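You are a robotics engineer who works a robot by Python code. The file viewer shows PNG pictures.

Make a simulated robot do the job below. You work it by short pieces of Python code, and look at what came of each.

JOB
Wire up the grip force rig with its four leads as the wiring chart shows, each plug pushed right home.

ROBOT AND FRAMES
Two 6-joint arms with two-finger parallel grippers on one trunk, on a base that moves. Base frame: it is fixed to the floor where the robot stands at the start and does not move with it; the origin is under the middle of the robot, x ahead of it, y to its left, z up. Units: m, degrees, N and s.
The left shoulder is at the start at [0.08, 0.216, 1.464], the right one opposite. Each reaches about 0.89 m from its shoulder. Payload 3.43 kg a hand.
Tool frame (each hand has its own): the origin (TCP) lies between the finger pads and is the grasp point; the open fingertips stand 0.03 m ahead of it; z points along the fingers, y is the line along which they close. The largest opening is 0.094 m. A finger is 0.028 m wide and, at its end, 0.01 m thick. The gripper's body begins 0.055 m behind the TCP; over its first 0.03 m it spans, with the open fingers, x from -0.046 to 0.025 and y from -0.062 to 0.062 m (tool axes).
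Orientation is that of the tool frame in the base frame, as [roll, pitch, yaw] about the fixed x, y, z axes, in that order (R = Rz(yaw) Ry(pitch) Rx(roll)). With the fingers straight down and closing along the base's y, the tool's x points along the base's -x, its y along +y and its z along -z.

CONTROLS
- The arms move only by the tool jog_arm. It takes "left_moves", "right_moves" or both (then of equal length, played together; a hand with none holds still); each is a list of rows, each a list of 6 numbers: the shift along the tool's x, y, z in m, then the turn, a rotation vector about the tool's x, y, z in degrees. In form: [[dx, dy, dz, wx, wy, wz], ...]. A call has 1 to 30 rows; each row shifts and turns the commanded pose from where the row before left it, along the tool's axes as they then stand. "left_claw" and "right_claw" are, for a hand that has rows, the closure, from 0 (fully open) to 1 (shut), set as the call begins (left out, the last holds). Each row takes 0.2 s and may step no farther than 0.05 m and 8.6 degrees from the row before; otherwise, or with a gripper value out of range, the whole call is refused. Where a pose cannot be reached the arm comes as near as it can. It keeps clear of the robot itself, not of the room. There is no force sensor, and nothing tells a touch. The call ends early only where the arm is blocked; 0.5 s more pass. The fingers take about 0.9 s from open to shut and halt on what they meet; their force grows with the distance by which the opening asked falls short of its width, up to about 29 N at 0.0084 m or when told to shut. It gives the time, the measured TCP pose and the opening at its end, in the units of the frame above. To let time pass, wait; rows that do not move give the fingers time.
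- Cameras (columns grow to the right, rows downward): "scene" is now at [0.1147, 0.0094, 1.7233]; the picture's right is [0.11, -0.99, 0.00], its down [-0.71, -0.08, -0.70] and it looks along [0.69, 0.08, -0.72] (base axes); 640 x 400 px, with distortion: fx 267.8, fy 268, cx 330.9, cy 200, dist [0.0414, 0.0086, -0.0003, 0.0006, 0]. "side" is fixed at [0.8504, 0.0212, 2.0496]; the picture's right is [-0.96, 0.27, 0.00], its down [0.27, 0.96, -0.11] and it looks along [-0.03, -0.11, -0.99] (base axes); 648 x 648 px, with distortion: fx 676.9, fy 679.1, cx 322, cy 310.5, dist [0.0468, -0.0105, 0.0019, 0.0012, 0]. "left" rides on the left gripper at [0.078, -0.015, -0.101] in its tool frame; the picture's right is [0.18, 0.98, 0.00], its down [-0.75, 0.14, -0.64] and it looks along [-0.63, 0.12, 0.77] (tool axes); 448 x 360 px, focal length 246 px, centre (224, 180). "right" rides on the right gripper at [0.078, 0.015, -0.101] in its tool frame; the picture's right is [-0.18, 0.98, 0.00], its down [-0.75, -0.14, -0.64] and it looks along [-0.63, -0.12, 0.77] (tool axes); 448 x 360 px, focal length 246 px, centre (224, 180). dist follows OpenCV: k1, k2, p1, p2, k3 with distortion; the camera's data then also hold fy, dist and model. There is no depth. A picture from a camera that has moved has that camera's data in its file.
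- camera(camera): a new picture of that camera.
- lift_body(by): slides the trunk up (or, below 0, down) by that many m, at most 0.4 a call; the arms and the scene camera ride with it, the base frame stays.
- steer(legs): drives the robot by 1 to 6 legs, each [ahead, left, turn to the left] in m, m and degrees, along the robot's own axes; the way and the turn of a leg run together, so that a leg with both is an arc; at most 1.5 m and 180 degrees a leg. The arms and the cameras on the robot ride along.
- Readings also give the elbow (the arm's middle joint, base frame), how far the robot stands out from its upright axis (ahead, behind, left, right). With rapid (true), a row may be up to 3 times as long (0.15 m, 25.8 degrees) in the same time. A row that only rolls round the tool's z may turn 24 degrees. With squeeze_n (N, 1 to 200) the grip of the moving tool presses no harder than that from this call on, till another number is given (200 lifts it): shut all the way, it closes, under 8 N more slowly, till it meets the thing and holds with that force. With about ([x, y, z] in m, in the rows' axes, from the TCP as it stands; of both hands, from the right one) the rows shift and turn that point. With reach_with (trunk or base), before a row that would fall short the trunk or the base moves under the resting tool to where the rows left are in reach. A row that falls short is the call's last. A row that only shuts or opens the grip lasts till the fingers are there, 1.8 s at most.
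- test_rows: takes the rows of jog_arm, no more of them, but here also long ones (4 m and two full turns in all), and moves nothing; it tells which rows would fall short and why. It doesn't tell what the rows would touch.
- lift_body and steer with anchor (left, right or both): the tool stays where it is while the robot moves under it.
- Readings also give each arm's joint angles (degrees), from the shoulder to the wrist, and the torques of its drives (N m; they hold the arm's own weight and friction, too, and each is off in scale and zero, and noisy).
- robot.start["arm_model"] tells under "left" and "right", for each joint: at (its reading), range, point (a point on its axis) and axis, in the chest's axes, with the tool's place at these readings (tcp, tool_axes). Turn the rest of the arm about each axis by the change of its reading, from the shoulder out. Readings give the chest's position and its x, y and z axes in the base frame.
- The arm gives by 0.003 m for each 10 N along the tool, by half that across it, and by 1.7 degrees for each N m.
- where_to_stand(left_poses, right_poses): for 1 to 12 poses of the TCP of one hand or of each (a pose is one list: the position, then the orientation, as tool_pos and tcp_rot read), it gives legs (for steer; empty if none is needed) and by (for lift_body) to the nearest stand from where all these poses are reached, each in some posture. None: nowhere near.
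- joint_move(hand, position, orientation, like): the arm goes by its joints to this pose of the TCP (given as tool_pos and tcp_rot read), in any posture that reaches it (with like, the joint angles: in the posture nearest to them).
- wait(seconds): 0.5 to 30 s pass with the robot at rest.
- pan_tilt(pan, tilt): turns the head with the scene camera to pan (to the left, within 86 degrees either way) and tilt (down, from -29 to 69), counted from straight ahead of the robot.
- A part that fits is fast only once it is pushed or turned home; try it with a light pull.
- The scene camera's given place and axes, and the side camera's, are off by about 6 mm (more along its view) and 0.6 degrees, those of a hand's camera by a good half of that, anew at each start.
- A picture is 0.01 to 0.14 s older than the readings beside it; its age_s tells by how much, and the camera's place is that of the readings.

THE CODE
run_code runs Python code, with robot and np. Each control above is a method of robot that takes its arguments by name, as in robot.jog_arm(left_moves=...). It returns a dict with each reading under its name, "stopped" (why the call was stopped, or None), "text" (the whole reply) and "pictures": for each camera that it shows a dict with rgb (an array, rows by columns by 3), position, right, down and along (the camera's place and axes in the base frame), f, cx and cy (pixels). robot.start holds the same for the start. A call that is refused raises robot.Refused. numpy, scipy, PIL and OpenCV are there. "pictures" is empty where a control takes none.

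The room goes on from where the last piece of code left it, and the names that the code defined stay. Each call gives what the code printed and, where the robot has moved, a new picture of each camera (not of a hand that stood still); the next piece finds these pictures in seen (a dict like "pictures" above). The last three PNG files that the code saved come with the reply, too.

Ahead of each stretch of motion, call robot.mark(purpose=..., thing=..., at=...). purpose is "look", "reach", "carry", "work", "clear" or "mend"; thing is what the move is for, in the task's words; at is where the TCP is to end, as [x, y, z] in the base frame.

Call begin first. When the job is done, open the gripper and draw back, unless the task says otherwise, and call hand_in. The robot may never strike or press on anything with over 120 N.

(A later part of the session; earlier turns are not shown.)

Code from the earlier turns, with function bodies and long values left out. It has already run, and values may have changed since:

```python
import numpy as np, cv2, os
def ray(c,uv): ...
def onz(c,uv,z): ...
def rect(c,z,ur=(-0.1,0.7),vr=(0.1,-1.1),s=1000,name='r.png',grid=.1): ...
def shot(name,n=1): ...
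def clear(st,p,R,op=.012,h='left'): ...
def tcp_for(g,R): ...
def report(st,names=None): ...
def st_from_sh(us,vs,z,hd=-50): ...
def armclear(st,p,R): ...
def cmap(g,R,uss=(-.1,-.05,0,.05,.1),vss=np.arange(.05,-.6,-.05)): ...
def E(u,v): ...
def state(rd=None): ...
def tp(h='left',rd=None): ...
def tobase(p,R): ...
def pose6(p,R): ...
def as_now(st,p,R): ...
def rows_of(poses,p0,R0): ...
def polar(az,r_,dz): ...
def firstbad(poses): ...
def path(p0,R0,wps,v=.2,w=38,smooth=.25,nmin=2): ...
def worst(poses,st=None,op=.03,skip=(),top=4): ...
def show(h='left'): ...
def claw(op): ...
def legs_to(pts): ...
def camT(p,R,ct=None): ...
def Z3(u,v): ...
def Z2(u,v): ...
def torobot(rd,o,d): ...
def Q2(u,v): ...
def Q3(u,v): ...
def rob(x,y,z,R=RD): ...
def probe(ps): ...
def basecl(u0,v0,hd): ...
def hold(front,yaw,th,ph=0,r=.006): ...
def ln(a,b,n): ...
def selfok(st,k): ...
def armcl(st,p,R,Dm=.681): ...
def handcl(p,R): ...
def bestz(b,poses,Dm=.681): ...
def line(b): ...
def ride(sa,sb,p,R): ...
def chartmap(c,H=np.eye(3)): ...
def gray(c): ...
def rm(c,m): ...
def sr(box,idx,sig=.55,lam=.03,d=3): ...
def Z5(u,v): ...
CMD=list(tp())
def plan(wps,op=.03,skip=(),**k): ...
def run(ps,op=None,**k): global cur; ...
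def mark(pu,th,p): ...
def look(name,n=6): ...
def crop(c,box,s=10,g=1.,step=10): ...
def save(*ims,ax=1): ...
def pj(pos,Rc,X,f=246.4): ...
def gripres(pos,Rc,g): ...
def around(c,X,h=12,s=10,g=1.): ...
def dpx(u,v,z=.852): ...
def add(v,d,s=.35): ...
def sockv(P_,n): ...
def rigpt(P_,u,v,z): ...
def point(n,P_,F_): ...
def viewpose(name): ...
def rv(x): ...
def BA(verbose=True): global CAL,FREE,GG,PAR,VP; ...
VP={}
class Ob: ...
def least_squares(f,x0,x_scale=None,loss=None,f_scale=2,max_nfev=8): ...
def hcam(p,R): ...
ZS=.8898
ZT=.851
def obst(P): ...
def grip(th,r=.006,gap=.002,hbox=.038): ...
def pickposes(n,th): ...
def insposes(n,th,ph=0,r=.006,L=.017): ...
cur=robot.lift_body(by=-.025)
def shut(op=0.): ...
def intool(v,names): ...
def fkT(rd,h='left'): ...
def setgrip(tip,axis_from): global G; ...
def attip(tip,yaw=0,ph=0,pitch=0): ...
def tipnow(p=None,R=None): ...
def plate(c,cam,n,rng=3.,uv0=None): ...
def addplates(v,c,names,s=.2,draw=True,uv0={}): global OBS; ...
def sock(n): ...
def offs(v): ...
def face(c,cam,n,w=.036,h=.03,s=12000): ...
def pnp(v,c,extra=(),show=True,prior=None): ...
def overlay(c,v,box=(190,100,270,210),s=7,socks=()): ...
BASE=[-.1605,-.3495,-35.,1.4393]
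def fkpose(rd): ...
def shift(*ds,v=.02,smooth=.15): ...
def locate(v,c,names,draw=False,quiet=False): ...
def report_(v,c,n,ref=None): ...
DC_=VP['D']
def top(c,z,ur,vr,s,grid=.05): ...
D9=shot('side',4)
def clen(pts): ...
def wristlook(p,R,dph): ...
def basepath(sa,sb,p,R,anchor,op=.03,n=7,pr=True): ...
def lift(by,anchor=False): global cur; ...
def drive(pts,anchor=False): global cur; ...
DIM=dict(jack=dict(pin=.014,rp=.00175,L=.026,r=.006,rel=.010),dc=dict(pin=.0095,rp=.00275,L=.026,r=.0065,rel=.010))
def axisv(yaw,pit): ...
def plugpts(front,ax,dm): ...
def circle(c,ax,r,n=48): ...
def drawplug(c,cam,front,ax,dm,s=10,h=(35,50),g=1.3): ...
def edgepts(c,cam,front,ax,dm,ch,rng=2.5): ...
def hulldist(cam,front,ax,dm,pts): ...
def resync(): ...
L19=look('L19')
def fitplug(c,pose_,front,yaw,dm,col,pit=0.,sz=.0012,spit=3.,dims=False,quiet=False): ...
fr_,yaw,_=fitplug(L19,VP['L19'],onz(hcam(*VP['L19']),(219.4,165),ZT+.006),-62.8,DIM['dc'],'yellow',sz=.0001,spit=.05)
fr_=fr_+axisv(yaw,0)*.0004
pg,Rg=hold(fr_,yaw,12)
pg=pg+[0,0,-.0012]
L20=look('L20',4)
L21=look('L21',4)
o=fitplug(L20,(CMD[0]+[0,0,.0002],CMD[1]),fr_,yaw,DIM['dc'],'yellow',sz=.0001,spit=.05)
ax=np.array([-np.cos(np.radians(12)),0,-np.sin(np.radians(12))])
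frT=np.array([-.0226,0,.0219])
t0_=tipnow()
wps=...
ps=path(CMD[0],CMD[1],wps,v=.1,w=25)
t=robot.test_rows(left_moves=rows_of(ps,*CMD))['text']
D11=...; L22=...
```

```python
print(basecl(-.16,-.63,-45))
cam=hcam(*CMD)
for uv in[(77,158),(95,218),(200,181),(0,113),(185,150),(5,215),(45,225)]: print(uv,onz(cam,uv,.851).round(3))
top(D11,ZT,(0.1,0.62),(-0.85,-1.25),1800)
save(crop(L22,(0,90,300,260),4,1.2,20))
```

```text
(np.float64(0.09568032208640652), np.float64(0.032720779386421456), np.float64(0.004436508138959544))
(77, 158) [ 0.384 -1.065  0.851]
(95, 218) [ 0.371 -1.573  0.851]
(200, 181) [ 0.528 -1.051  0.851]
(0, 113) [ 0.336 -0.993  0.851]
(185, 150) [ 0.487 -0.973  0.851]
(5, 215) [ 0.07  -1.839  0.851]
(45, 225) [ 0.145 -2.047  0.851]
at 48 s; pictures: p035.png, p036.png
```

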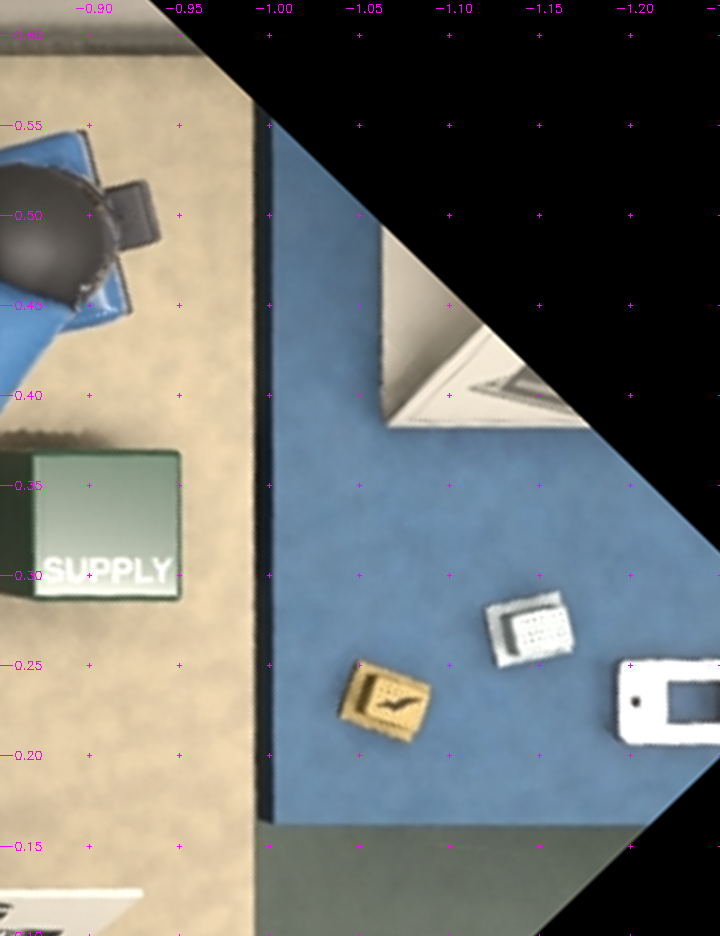

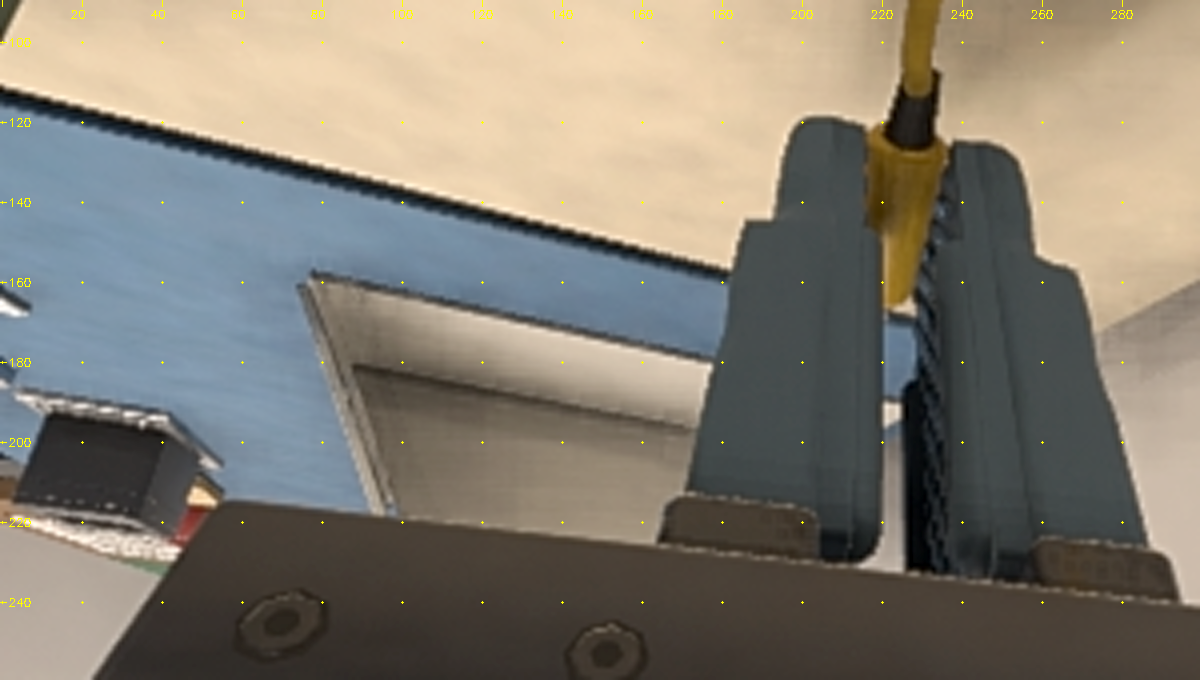

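```python
L22=look('L22',6)
save(crop(L21,(190,95,270,205),7,1.4),crop(L22,(190,95,270,205),7,1.4))
a=rect(dict(DC_,rgb=D9['rgb']),ZS,ur=(.22,.32),vr=(-.18,-.30),s=5000,name='x.png',grid=.01);b=rect(dict(DC_,rgb=D11['rgb']),ZS,ur=(.22,.32),vr=(-.18,-.30),s=5000,name='x.png',grid=.01);os.remove('x.png');save(a,b)
top(D11,ZT+.02,(0.34,0.47),(-0.46,-0.68),6000,.02)
print(cur['text'])
```

```text
t: 48.3
left_tool_pos: [1.1958, -0.3338, 0.9097]
left_tcp_rot: [-179.9, 30.7, 135.5]
left_opening: 0.0108
left_joint angles: [4.0, 37.2, 0.0, 38.6, 21.9, -51.9, -44.9]
left_joint torques: [-0.99, 16.42, -2.32, 11.04, 0.76, 0.51, 0.12]
left_elbow: [0.8248, -0.2126, 1.1994]
right_tool_pos: [0.433, -0.9751, 0.9682]
right_tcp_rot: [-180.0, 0.0, 76.5]
right_opening: 0.094
right_joint angles: [83.3, 6.1, 0.0, 102.0, -0.1, -108.1, 6.7]
right_joint torques: [0.48, 13.38, -0.02, 6.03, 0.03, 0.02, -0.02]
right_elbow: [0.4724, -0.6632, 1.1097]
left joints allow a turn about the tool's z of: [120.0, -210.0]
trunk travel left (down, up): [-0.798, 0.042]
robot x, y, heading: [0.451, -0.3648, -13.4]
stands out: [0.747, 0.41, 0.36, 0.648]
chest position: [0.4537, -0.3603, 1.4653]
chest axes: [[0.9723, -0.2336, -0.0001], [0.2336, 0.9723, 0.0], [0.0001, 0.0, 1.0]]
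head pan, tilt: [0.0, 68.8]
at 48 s; pictures: p037.png, p038.png, p039.png
```

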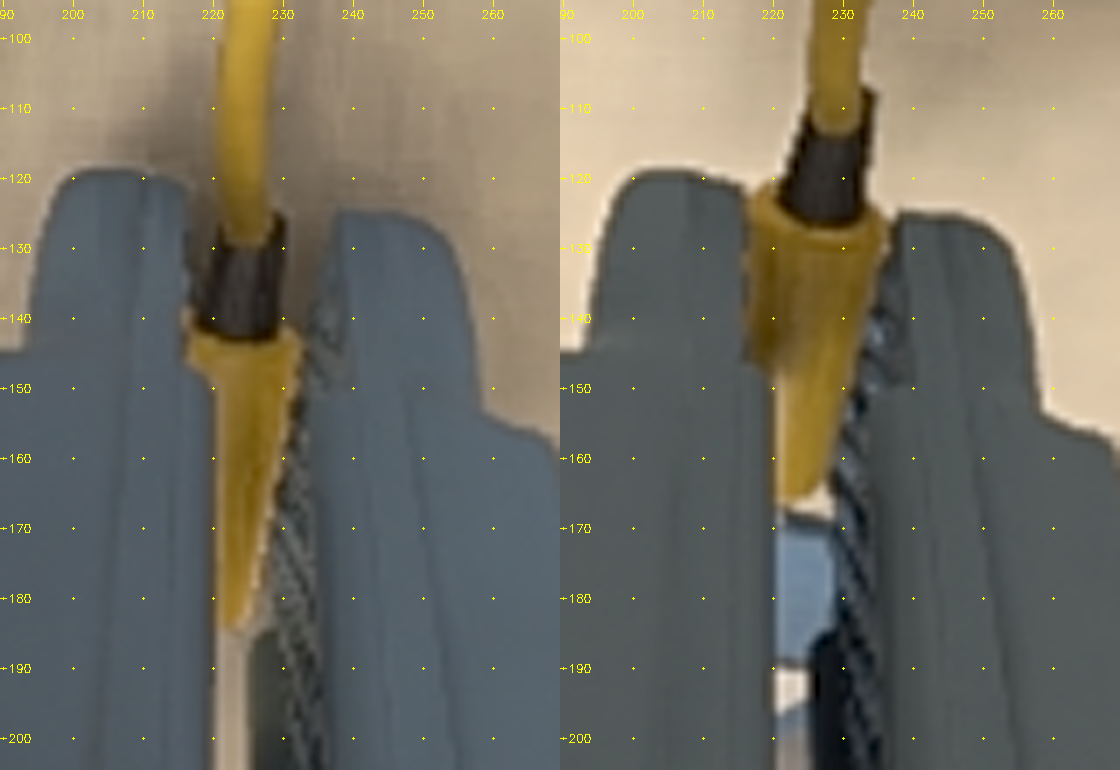

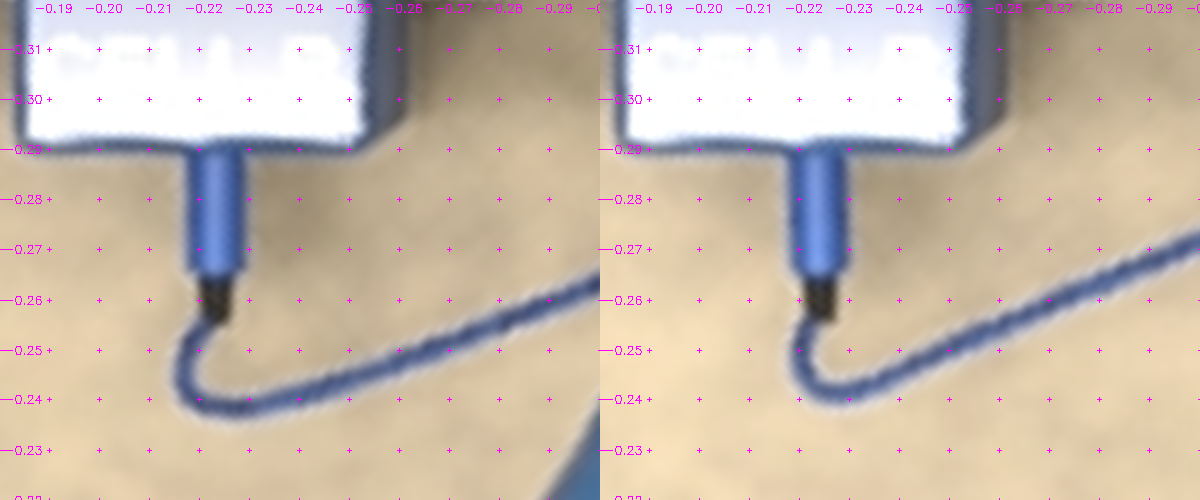

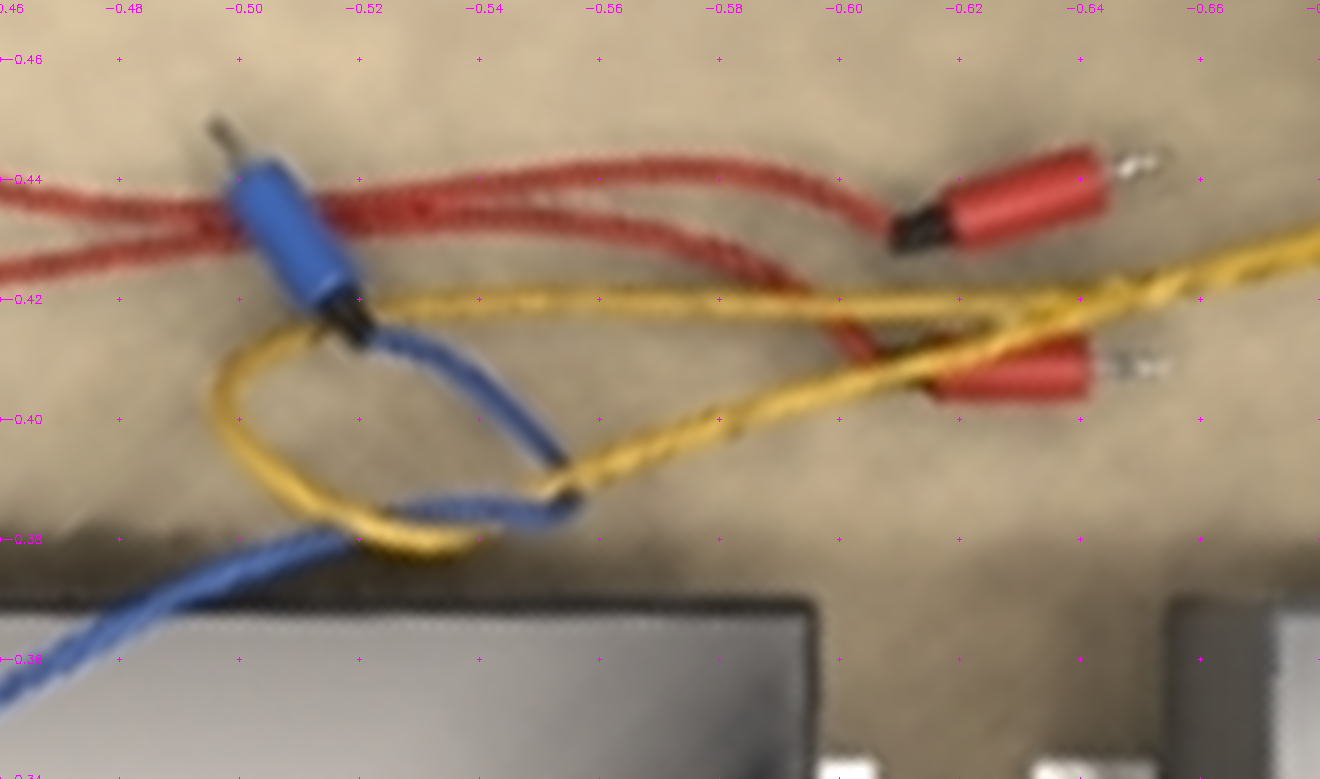

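```python
mark('work','draw the yellow lead free of the blue lead',CMD[0]+[0,-.125,0])
drive([(-.16,-.567,-45)]);print(cur['left_joint torques'],cur['left_opening'])
L23=look('L23',3);D12=shot('side',5)
top(D12,ZT+.02,(0.30,0.50),(-0.44,-0.78),4000,.02)
save(crop(L22,(190,95,270,205),5,1.4),crop(L23,(190,95,270,205),5,1.4))
```

```text
drive t 49.9 None [ -0.1591  -0.5695 -45.0569   1.4648] [-0.797, 0.043] meas-cmd [-0.7  0.1  0.9] [-0.02  0.08  0.21]
[0.0, 16.38, -2.56, 9.66, 0.59, 0.29, 0.24] 0.0108
at 50 s; pictures: scene, right, left, side, p040.png, p041.png
```

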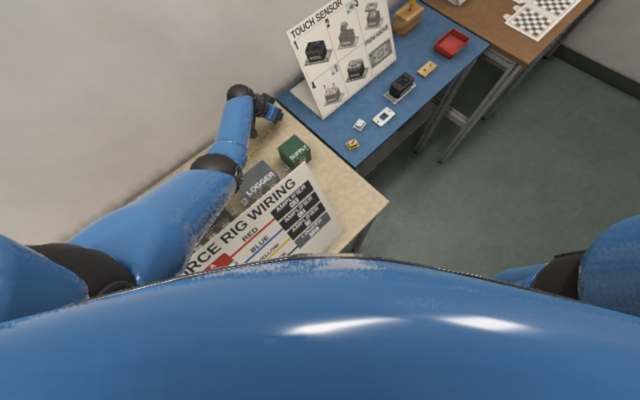

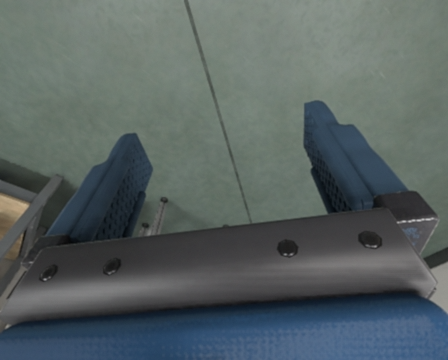

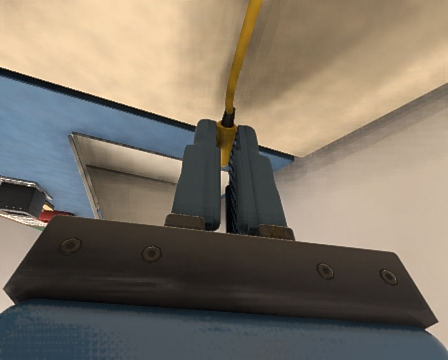

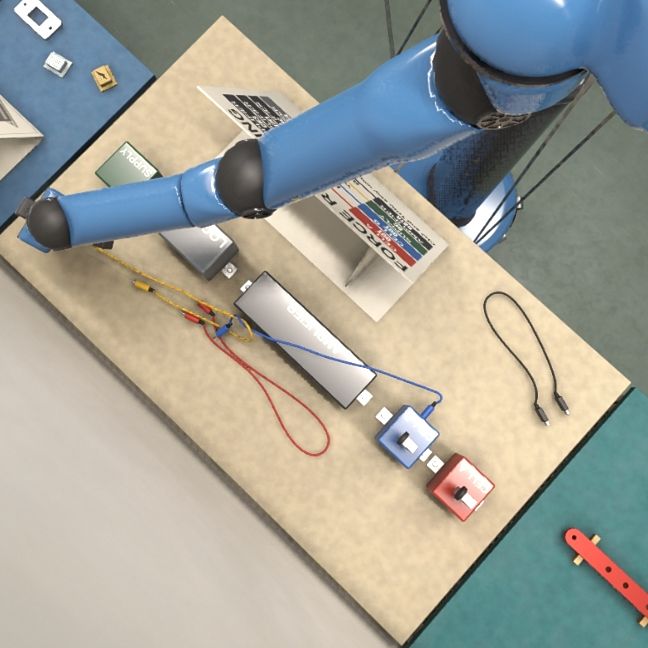

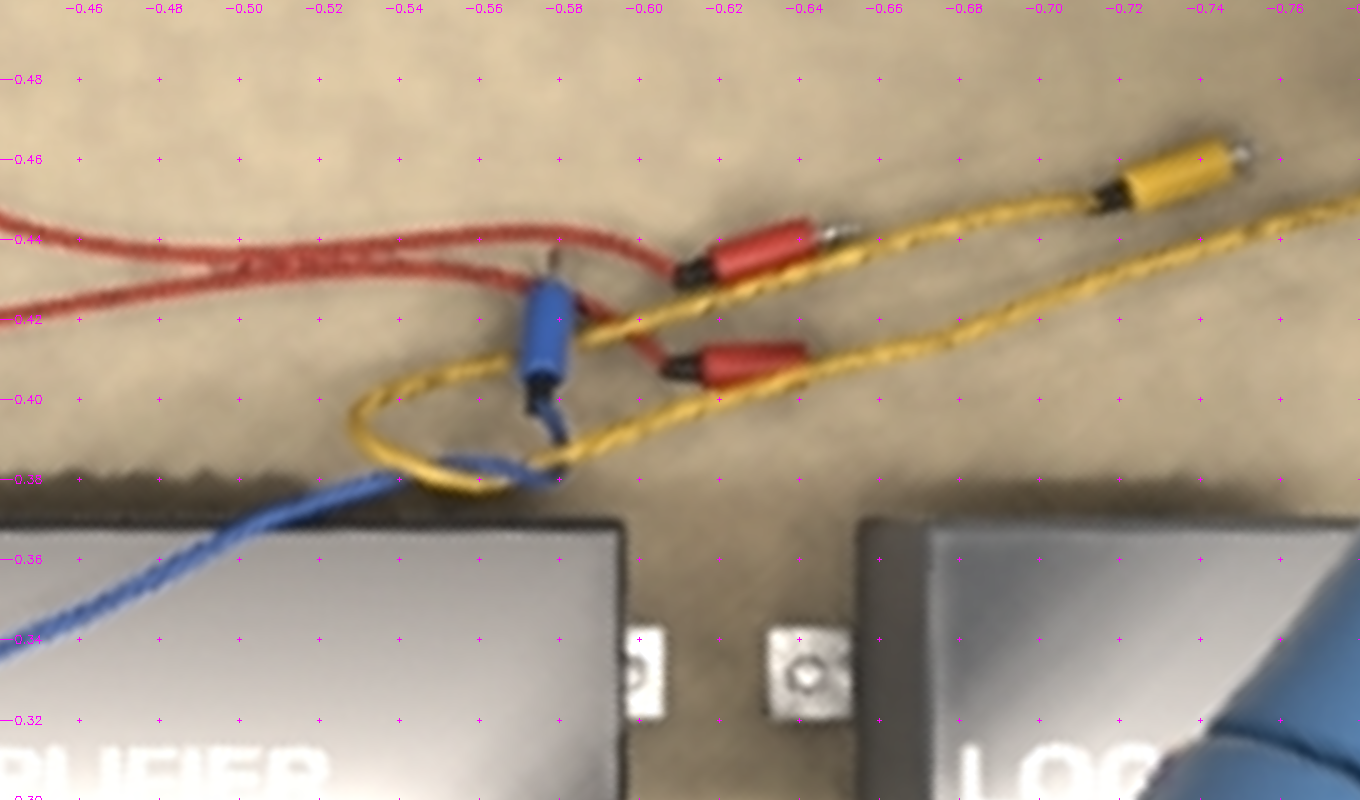

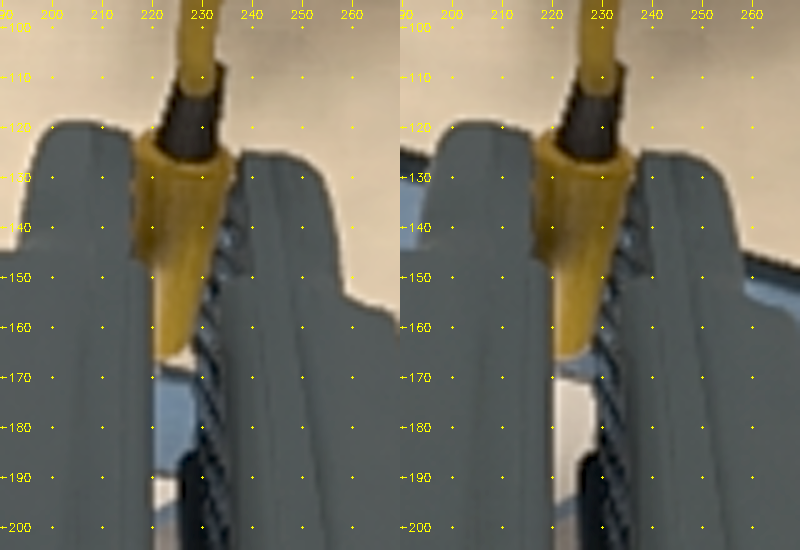

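```python
drive([(-.16,-.635,-45)]);print(cur['left_joint torques'],cur['left_opening'])
L24=look('L24',3);D13=shot('side',5)
top(D13,ZT+.02,(0.30,0.50),(-0.44,-0.78),4000,.02)
save(crop(L23,(190,95,270,205),5,1.4),crop(L24,(190,95,270,205),5,1.4))
```

```text
drive t 51.9 None [ -0.1612  -0.637  -45.0222   1.4652] [-0.797, 0.043] meas-cmd [-0.3  0.7  0.3] [-0.02  0.08  0.17]
[-0.52, 15.95, -2.87, 10.36, 0.54, 0.23, 0.21] 0.0108
at 53 s; pictures: scene, right, left, side, p042.png, p043.png
```

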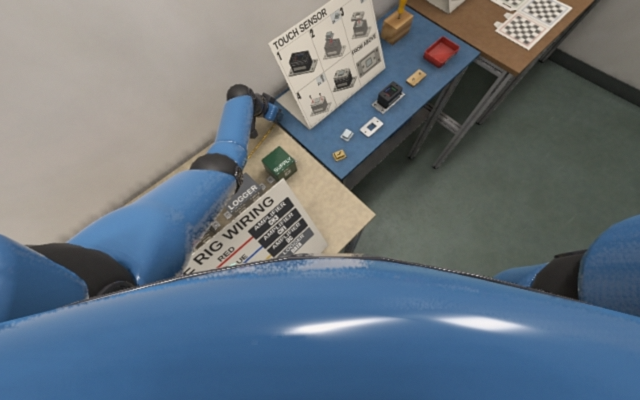

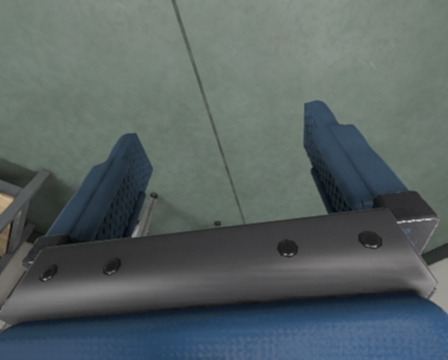

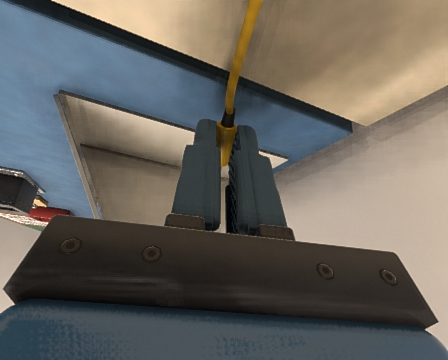

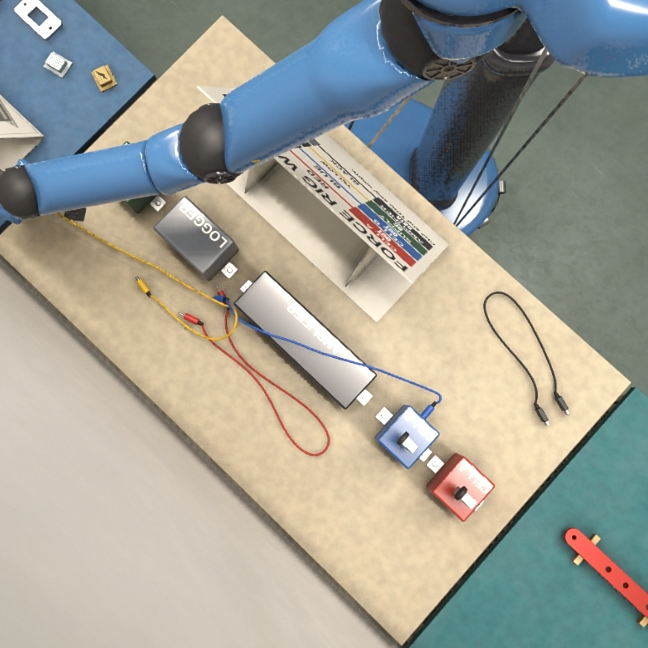

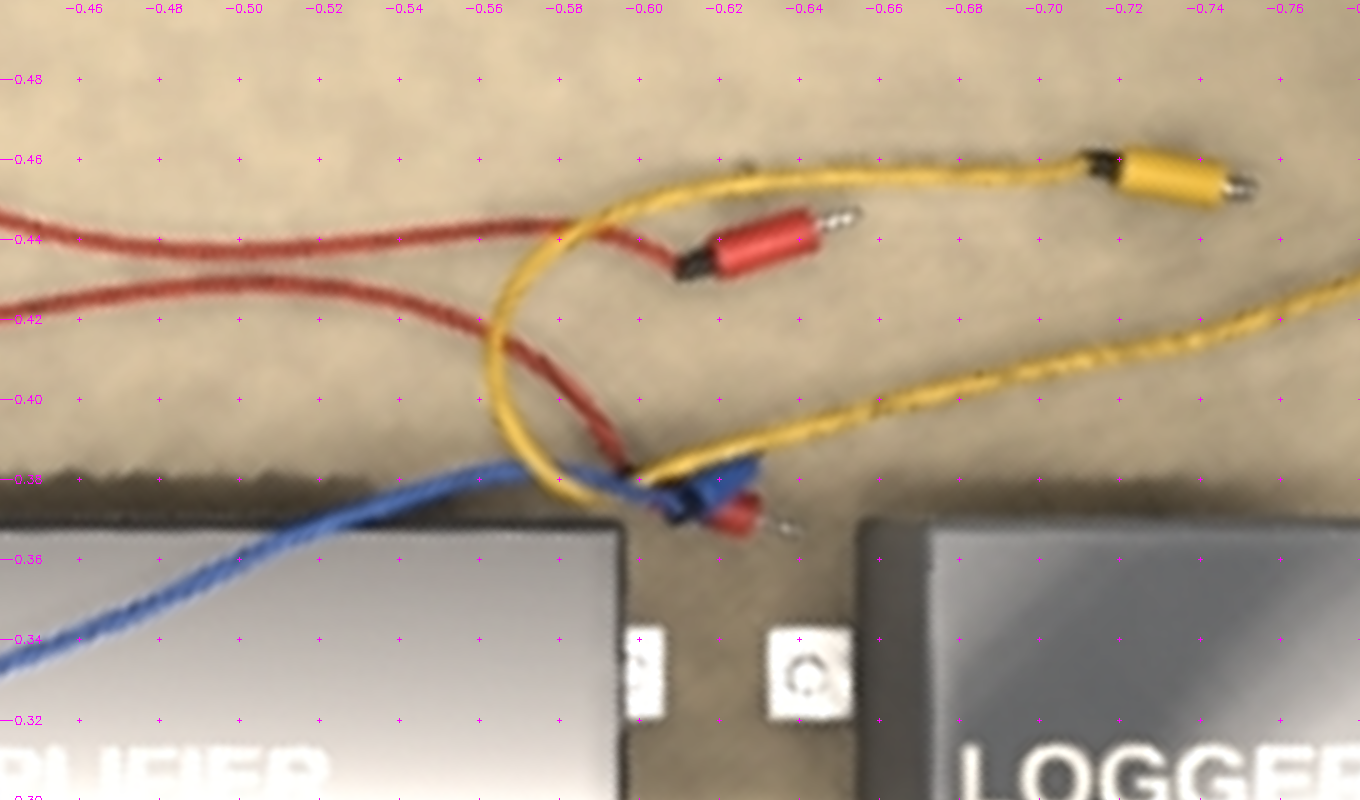

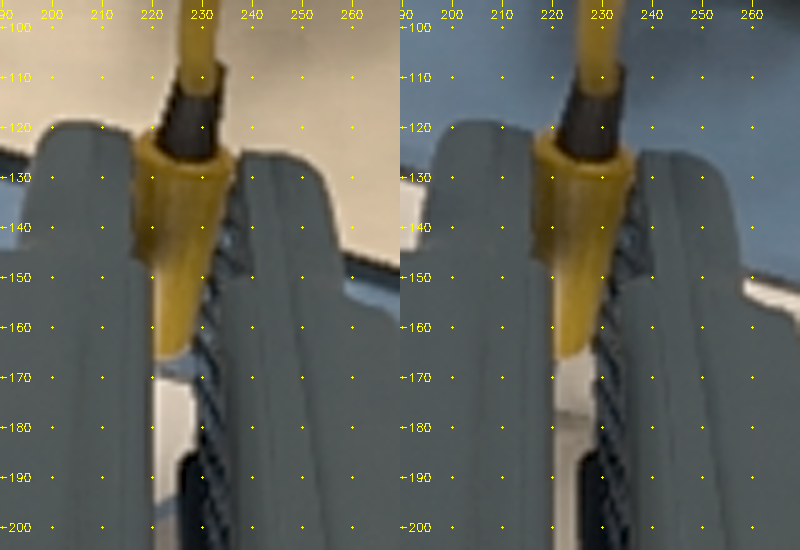

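```python
ct=hcam(np.zeros(3),np.eye(3))
def inhand(rear,front,zr,L=.0251):
    o,d=ray(ct,rear);a=o+d*(zr-o[2])/d[2];o,e=ray(ct,front);B_=e@(o-a);t=-B_+np.array([-1,1])*np.sqrt(max(0,B_**2-(o-a)@(o-a)+L*L))
    c=[o+e*x for x in t];b=min(c,key=lambda b:abs(b[2]-a[2]));return a,b,np.degrees(np.arctan2(a[2]-b[2],a[0]-b[0]))
print('before',inhand((223.4,141.5),(216.5,179),.0271))
for zr in(.024,.026,.028): print(inhand((226.8,124.5),(219.8,161),zr))
for v_ in(-.86,-.9,-.94):
  for th in(0,12):
    p,R=hold((.48,v_,ZT+.006),-80,th);k,c=clear(state(),p,R,.03);print(v_,th,round(k['D'],3),c[:4])
```

```text
before (array([0.0028, 0.0001, 0.0271]), array([-0.0218,  0.0002,  0.022 ]), np.float64(11.806540327200734))
(array([ 0.0154, -0.0003,  0.024 ]), array([-0.0097,  0.0002,  0.0248]), np.float64(-1.75266669551645))
(array([ 0.0144, -0.0001,  0.026 ]), array([-0.0107,  0.0003,  0.0262]), np.float64(-0.4827823028663726))
(array([0.0134, 0.0001, 0.028 ]), array([-0.0117,  0.0005,  0.0276]), np.float64(0.8278457391532043))
-0.86 0 0.648 [(0.001, 'finger', 'table'), (0.02, 'upper', 'chart'), (0.0455, 'fore', 'chart'), (0.0542, 'body', 'box')]
-0.86 12 0.673 [(0.001, 'finger', 'table'), (0.0564, 'body', 'box'), (0.0576, 'body', 'wall'), (0.0677, 'wrist', 'wall')]
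-0.9 0 0.667 [(0.001, 'finger', 'table'), (0.0533, 'body', 'box'), (0.0535, 'upper', 'chart'), (0.0612, 'body', 'wall')]
-0.9 12 0.695 [(0.001, 'finger', 'table'), (0.0564, 'body', 'box'), (0.0576, 'body', 'wall'), (0.0677, 'wrist', 'wall')]
-0.94 0 0.689 [(0.001, 'finger', 'table'), (0.0533, 'body', 'box'), (0.0612, 'body', 'wall'), (0.0688, 'cam', 'box')]
-0.94 12 0.718 [(0.001, 'finger', 'table'), (0.0564, 'body', 'box'), (0.0576, 'body', 'wall'), (0.0677, 'wrist', 'wall')]
at 53 s; pictures: none, as the robot has not moved
```

```python
D14=shot('side',6)
top(D14,ZT+.006,(0.15,0.62),(-0.15,-1.15),1400)
L25=look('L25')
save(crop(L25,(0,0,448,360),2,1.2,step=50),crop(L25,(190,95,270,205),6,1.3))
S=shot('scene',4); save(crop(S,(0,0,640,400),2,1.1,step=50))
```

```text
at 53 s; pictures: p044.png, p045.png, p046.png
```

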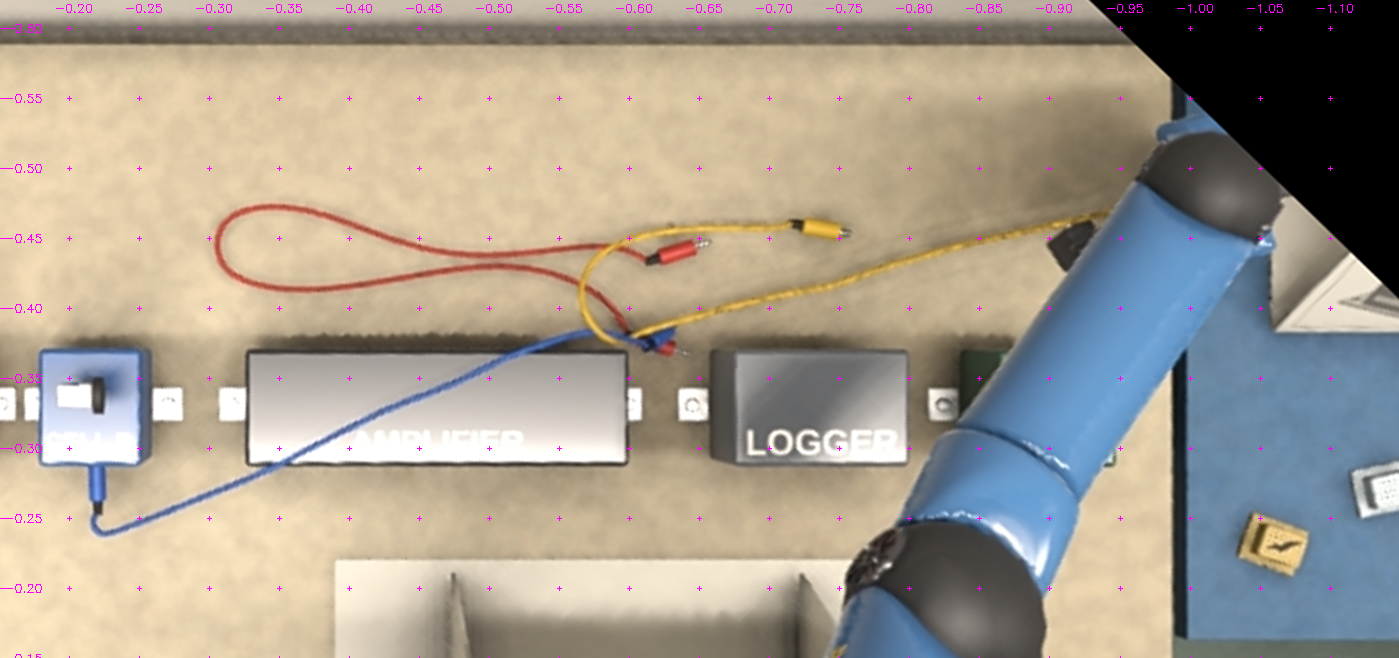

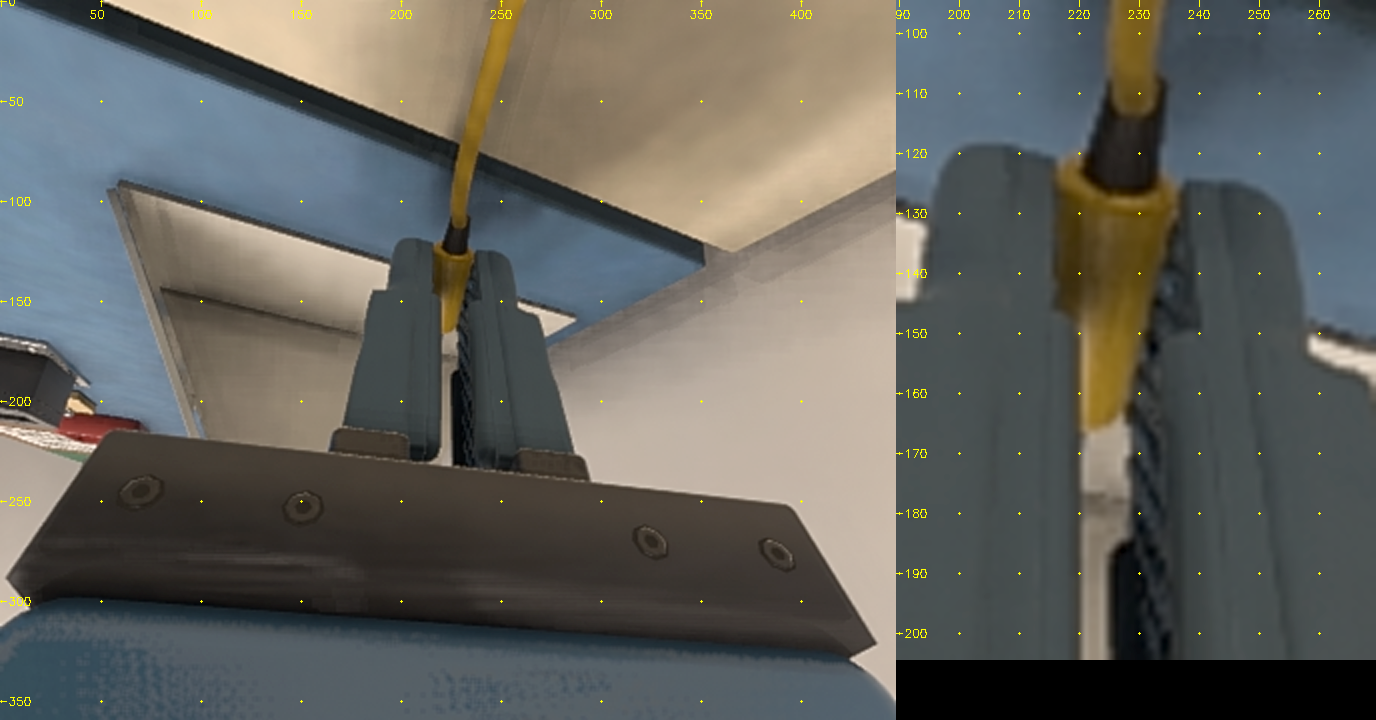

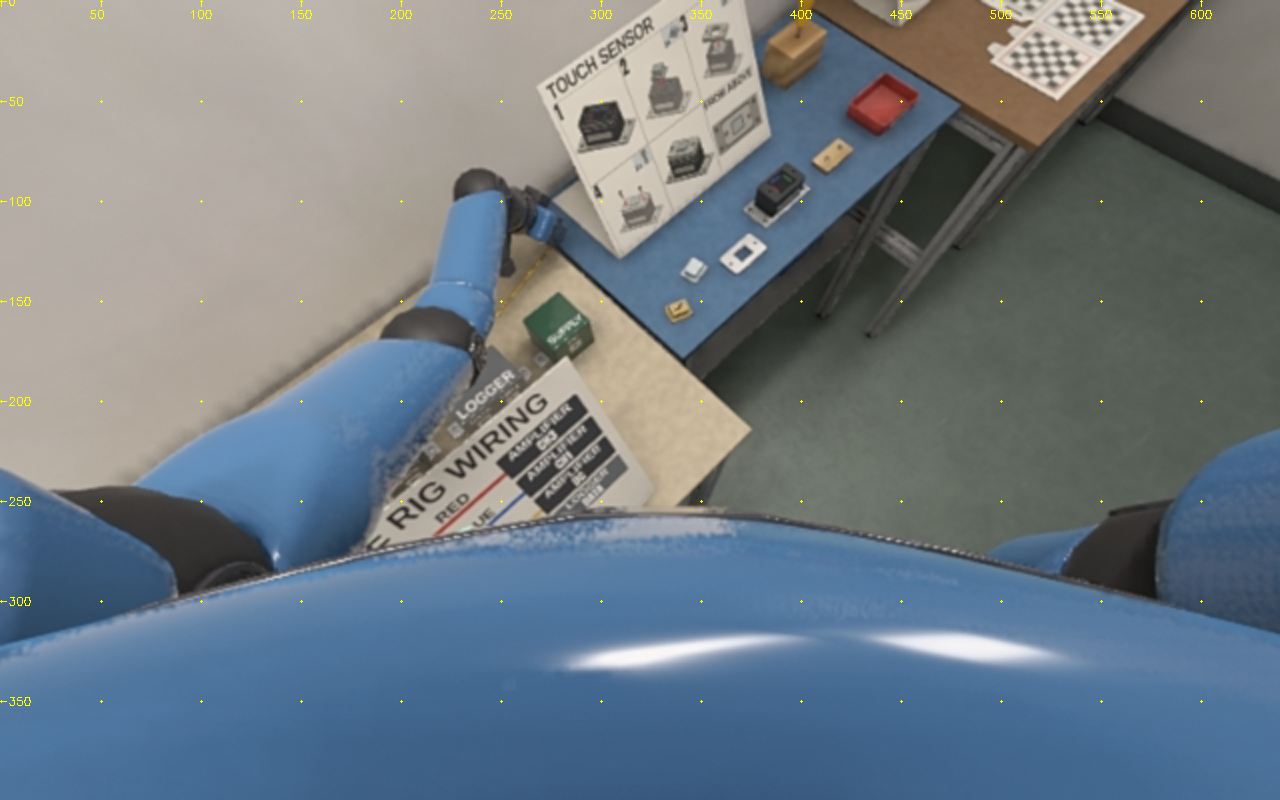

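```python
setgrip((-.0202,0,.026),(.0144,0,.026))
print(tipnow())
for v_ in(-.86,-.88,-.90,-.92):
  for u_ in(.47,.46,.45):
    for yaw_ in(-80,):
        fr=np.array([u_,v_,ZT+.0058]);tip=fr+axisv(yaw_,0)*.0095
        P1=attip(tip,yaw_);P2=hold(fr,yaw_,12)
        k1,c1=clear(state(),*P1,.03);k2,c2=clear(state(),*P2,.03)
        f_=lambda c:[x for x in c if not(x[1]=='finger' and x[2]=='table')][0]
        print(u_,v_,round(k1['D'],3),f_(c1),round(k2['D'],3),f_(c2))
```

```text
[ 0.4933 -1.0317  0.8968]
0.47 -0.86 0.644 (0.0126, 'upper', 'chart') 0.667 (0.0468, 'body', 'box')
0.46 -0.86 0.637 (0.0019, 'upper', 'chart') 0.661 (0.0364, 'upper', 'chart')
0.45 -0.86 0.631 (-0.0078, 'upper', 'chart') 0.654 (0.0236, 'upper', 'chart')
0.47 -0.88 0.654 (0.0269, 'upper', 'chart') 0.678 (0.0468, 'body', 'box')
0.46 -0.88 0.647 (0.015, 'upper', 'chart') 0.671 (0.0375, 'body', 'box')
0.45 -0.88 0.641 (0.0045, 'upper', 'chart') 0.665 (0.0286, 'body', 'box')
0.47 -0.9 0.664 (0.0444, 'upper', 'chart') 0.689 (0.0468, 'body', 'box')
0.46 -0.9 0.658 (0.0308, 'upper', 'chart') 0.682 (0.0375, 'body', 'box')
0.45 -0.9 0.651 (0.0189, 'upper', 'chart') 0.676 (0.0286, 'body', 'box')
0.47 -0.92 0.675 (0.0446, 'body', 'box') 0.7 (0.0468, 'body', 'box')
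0.46 -0.92 0.668 (0.0349, 'body', 'box') 0.694 (0.0375, 'body', 'box')
0.45 -0.92 0.662 (0.0254, 'body', 'box') 0.688 (0.0286, 'body', 'box')
at 53 s; pictures: none, as the robot has not moved
```

```python
fr=np.array([.465,-.88,ZT+.0058]);yw=-78;tip=fr+axisv(yw,0)*.0095
Pd=attip(tip,yw);Ph=attip(tip+[.003,-.012,.022],yw,0,0)
ps=plan([Ph,Pd],op=.012,skip=[('finger','table')],v=.14,w=30)
print([np.round(tipnow(*q),3).tolist() for q in ps])
```

```text
n 9 Dmax 0.665 qmin [  4.  32.  40.   0. -82. -44.] qmax [  7.  37.  51.  21. -53. -39.]
   [('upper', 'chart', 0.0204, 8), ('body', 'box', 0.0388, 8), ('fore', 'chart', 0.0406, 8), ('cam', 'box', 0.0489, 0)]
every row is in reach
[[0.492, -1.027, 0.896], [0.49, -1.011, 0.894], [0.486, -0.99, 0.89], [0.482, -0.967, 0.887], [0.478, -0.944, 0.884], [0.474, -0.922, 0.88], [0.47, -0.902, 0.872], [0.468, -0.892, 0.861], [0.467, -0.889, 0.857]]
at 53 s; pictures: scene, side
```

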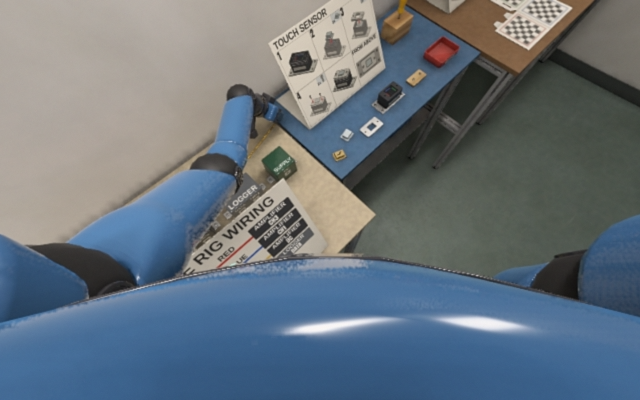

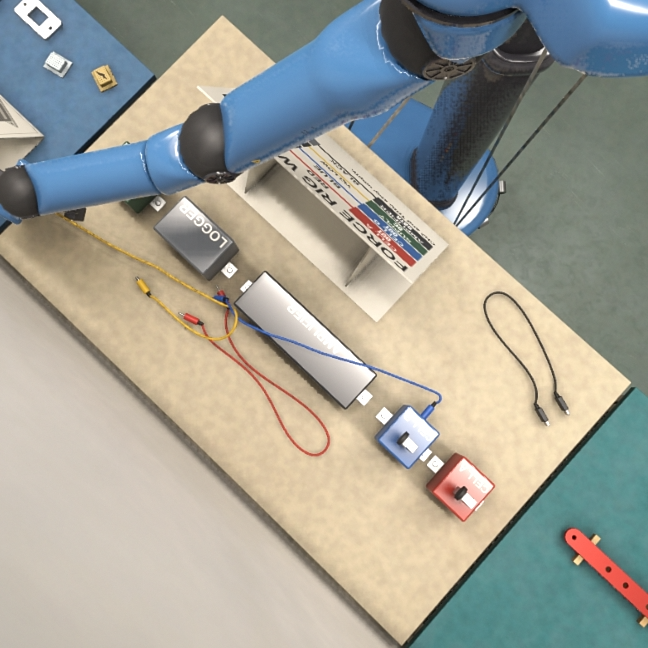

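```python
mark('mend','yellow lead plug',Pd[0])
run(ps)
L26=look('L26')
save(crop(L26,(0,0,448,360),2,1.2,step=50),crop(L26,(190,95,270,205),6,1.3))
```

```text
t 55.1 cmd [ 0.4628 -0.8695  0.8828] meas-cmd mm [-0.1  3.7  2.6] rot [-0.36  0.23  0.1 ] open 0.0108 
 q [6.7, 32.0, 0.0, 48.6, 0.4, -80.5, -39.6] tq [0.74, 12.8, -2.21, 7.08, -0.29, -0.17, 0.14] st [ -0.1629  -0.6331 -45.0208   1.4656]
at 55 s; pictures: scene, left, side, p047.png
```

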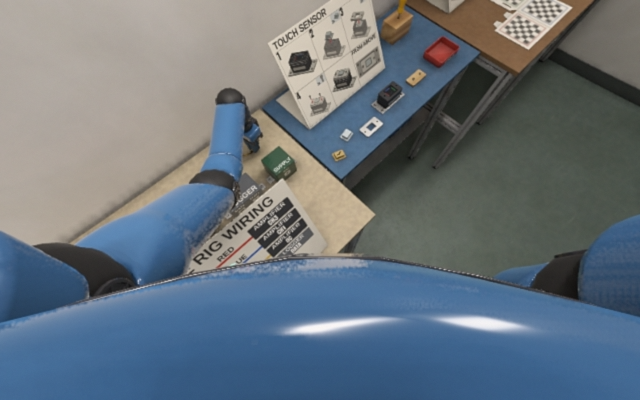

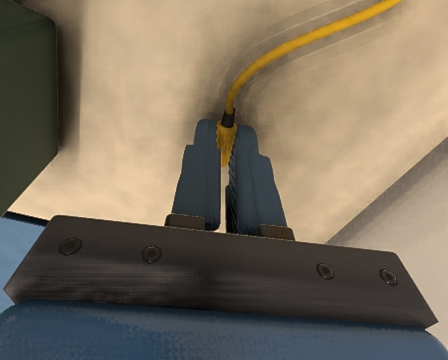

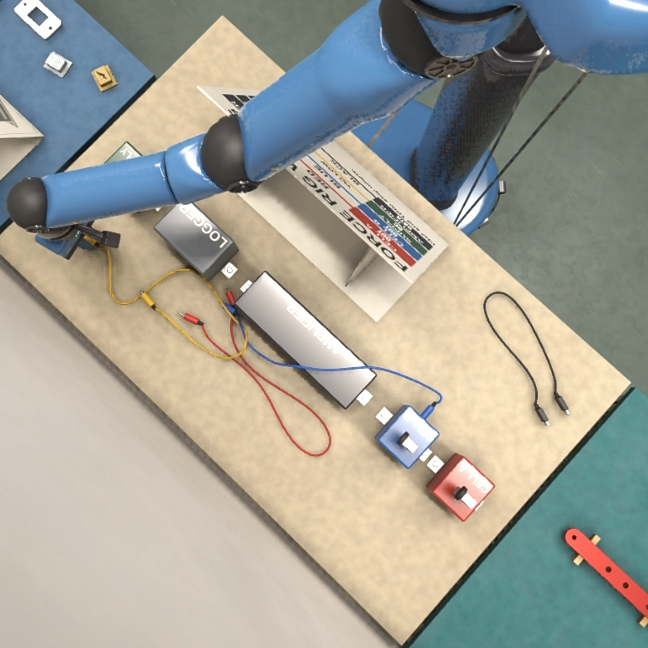

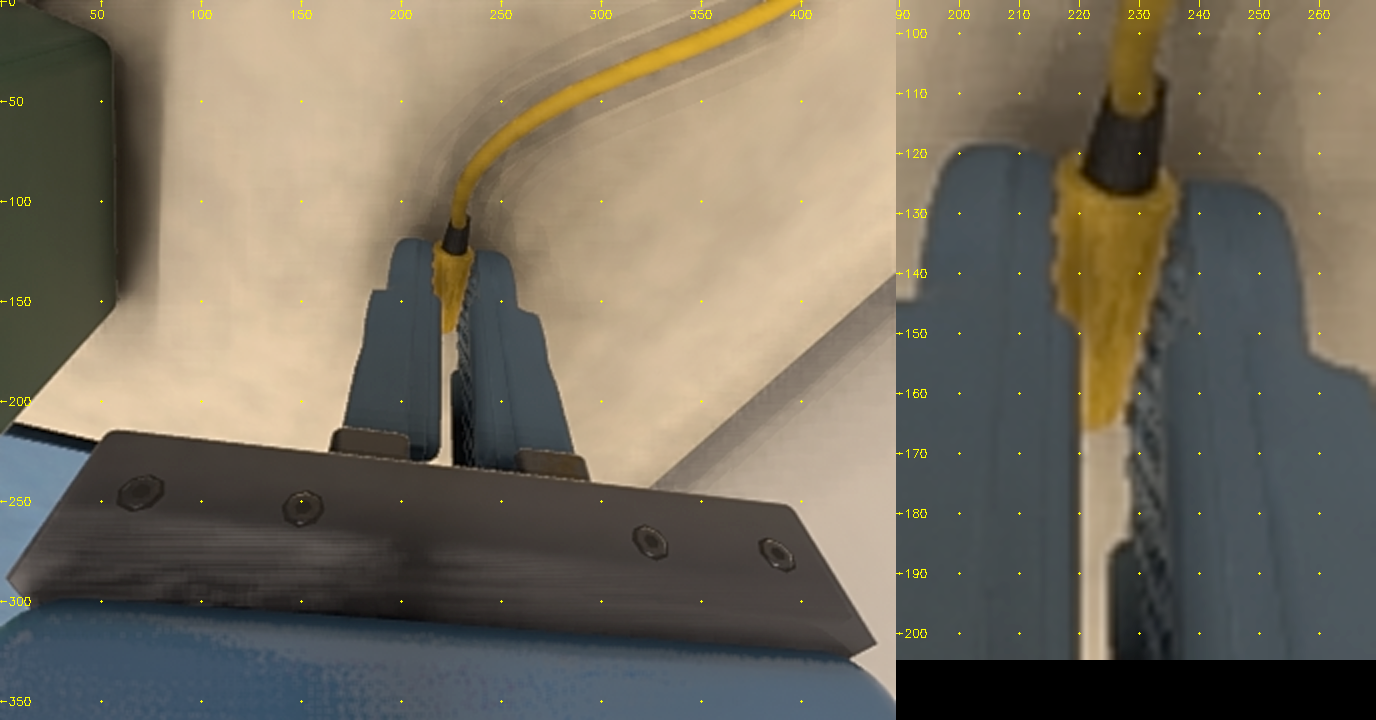

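```python
s_=state();d_=np.array([s_[0]-BASE[0],s_[1]-BASE[1],0]);BASE[0],BASE[1]=s_[0],s_[1];CMD[0]=CMD[0]+d_;resync()
shut(.019)
L27=look('L27')
save(crop(L27,(0,0,448,360),2,1.2,step=50),crop(L27,(190,95,270,205),6,1.3))
```

```text
fk-cmd [ 0.8 -1.9  2.4] meas-cmd [ 1.6 -0.1  2.6]
t 56.4 cmd [ 0.461  -0.8657  0.8828] meas-cmd mm [ 1.9 -1.8 -0.5] rot [-0.43  0.11  0.2 ] open 0.0187 
 q [6.5, 32.1, 0.0, 48.1, 0.4, -80.0, -39.4] tq [-1.26, 14.58, -2.78, 8.98, 0.17, -0.01, 0.23] st [ -0.1621  -0.6321 -45.0097   1.4653]
at 57 s; pictures: scene, left, side, p048.png
```

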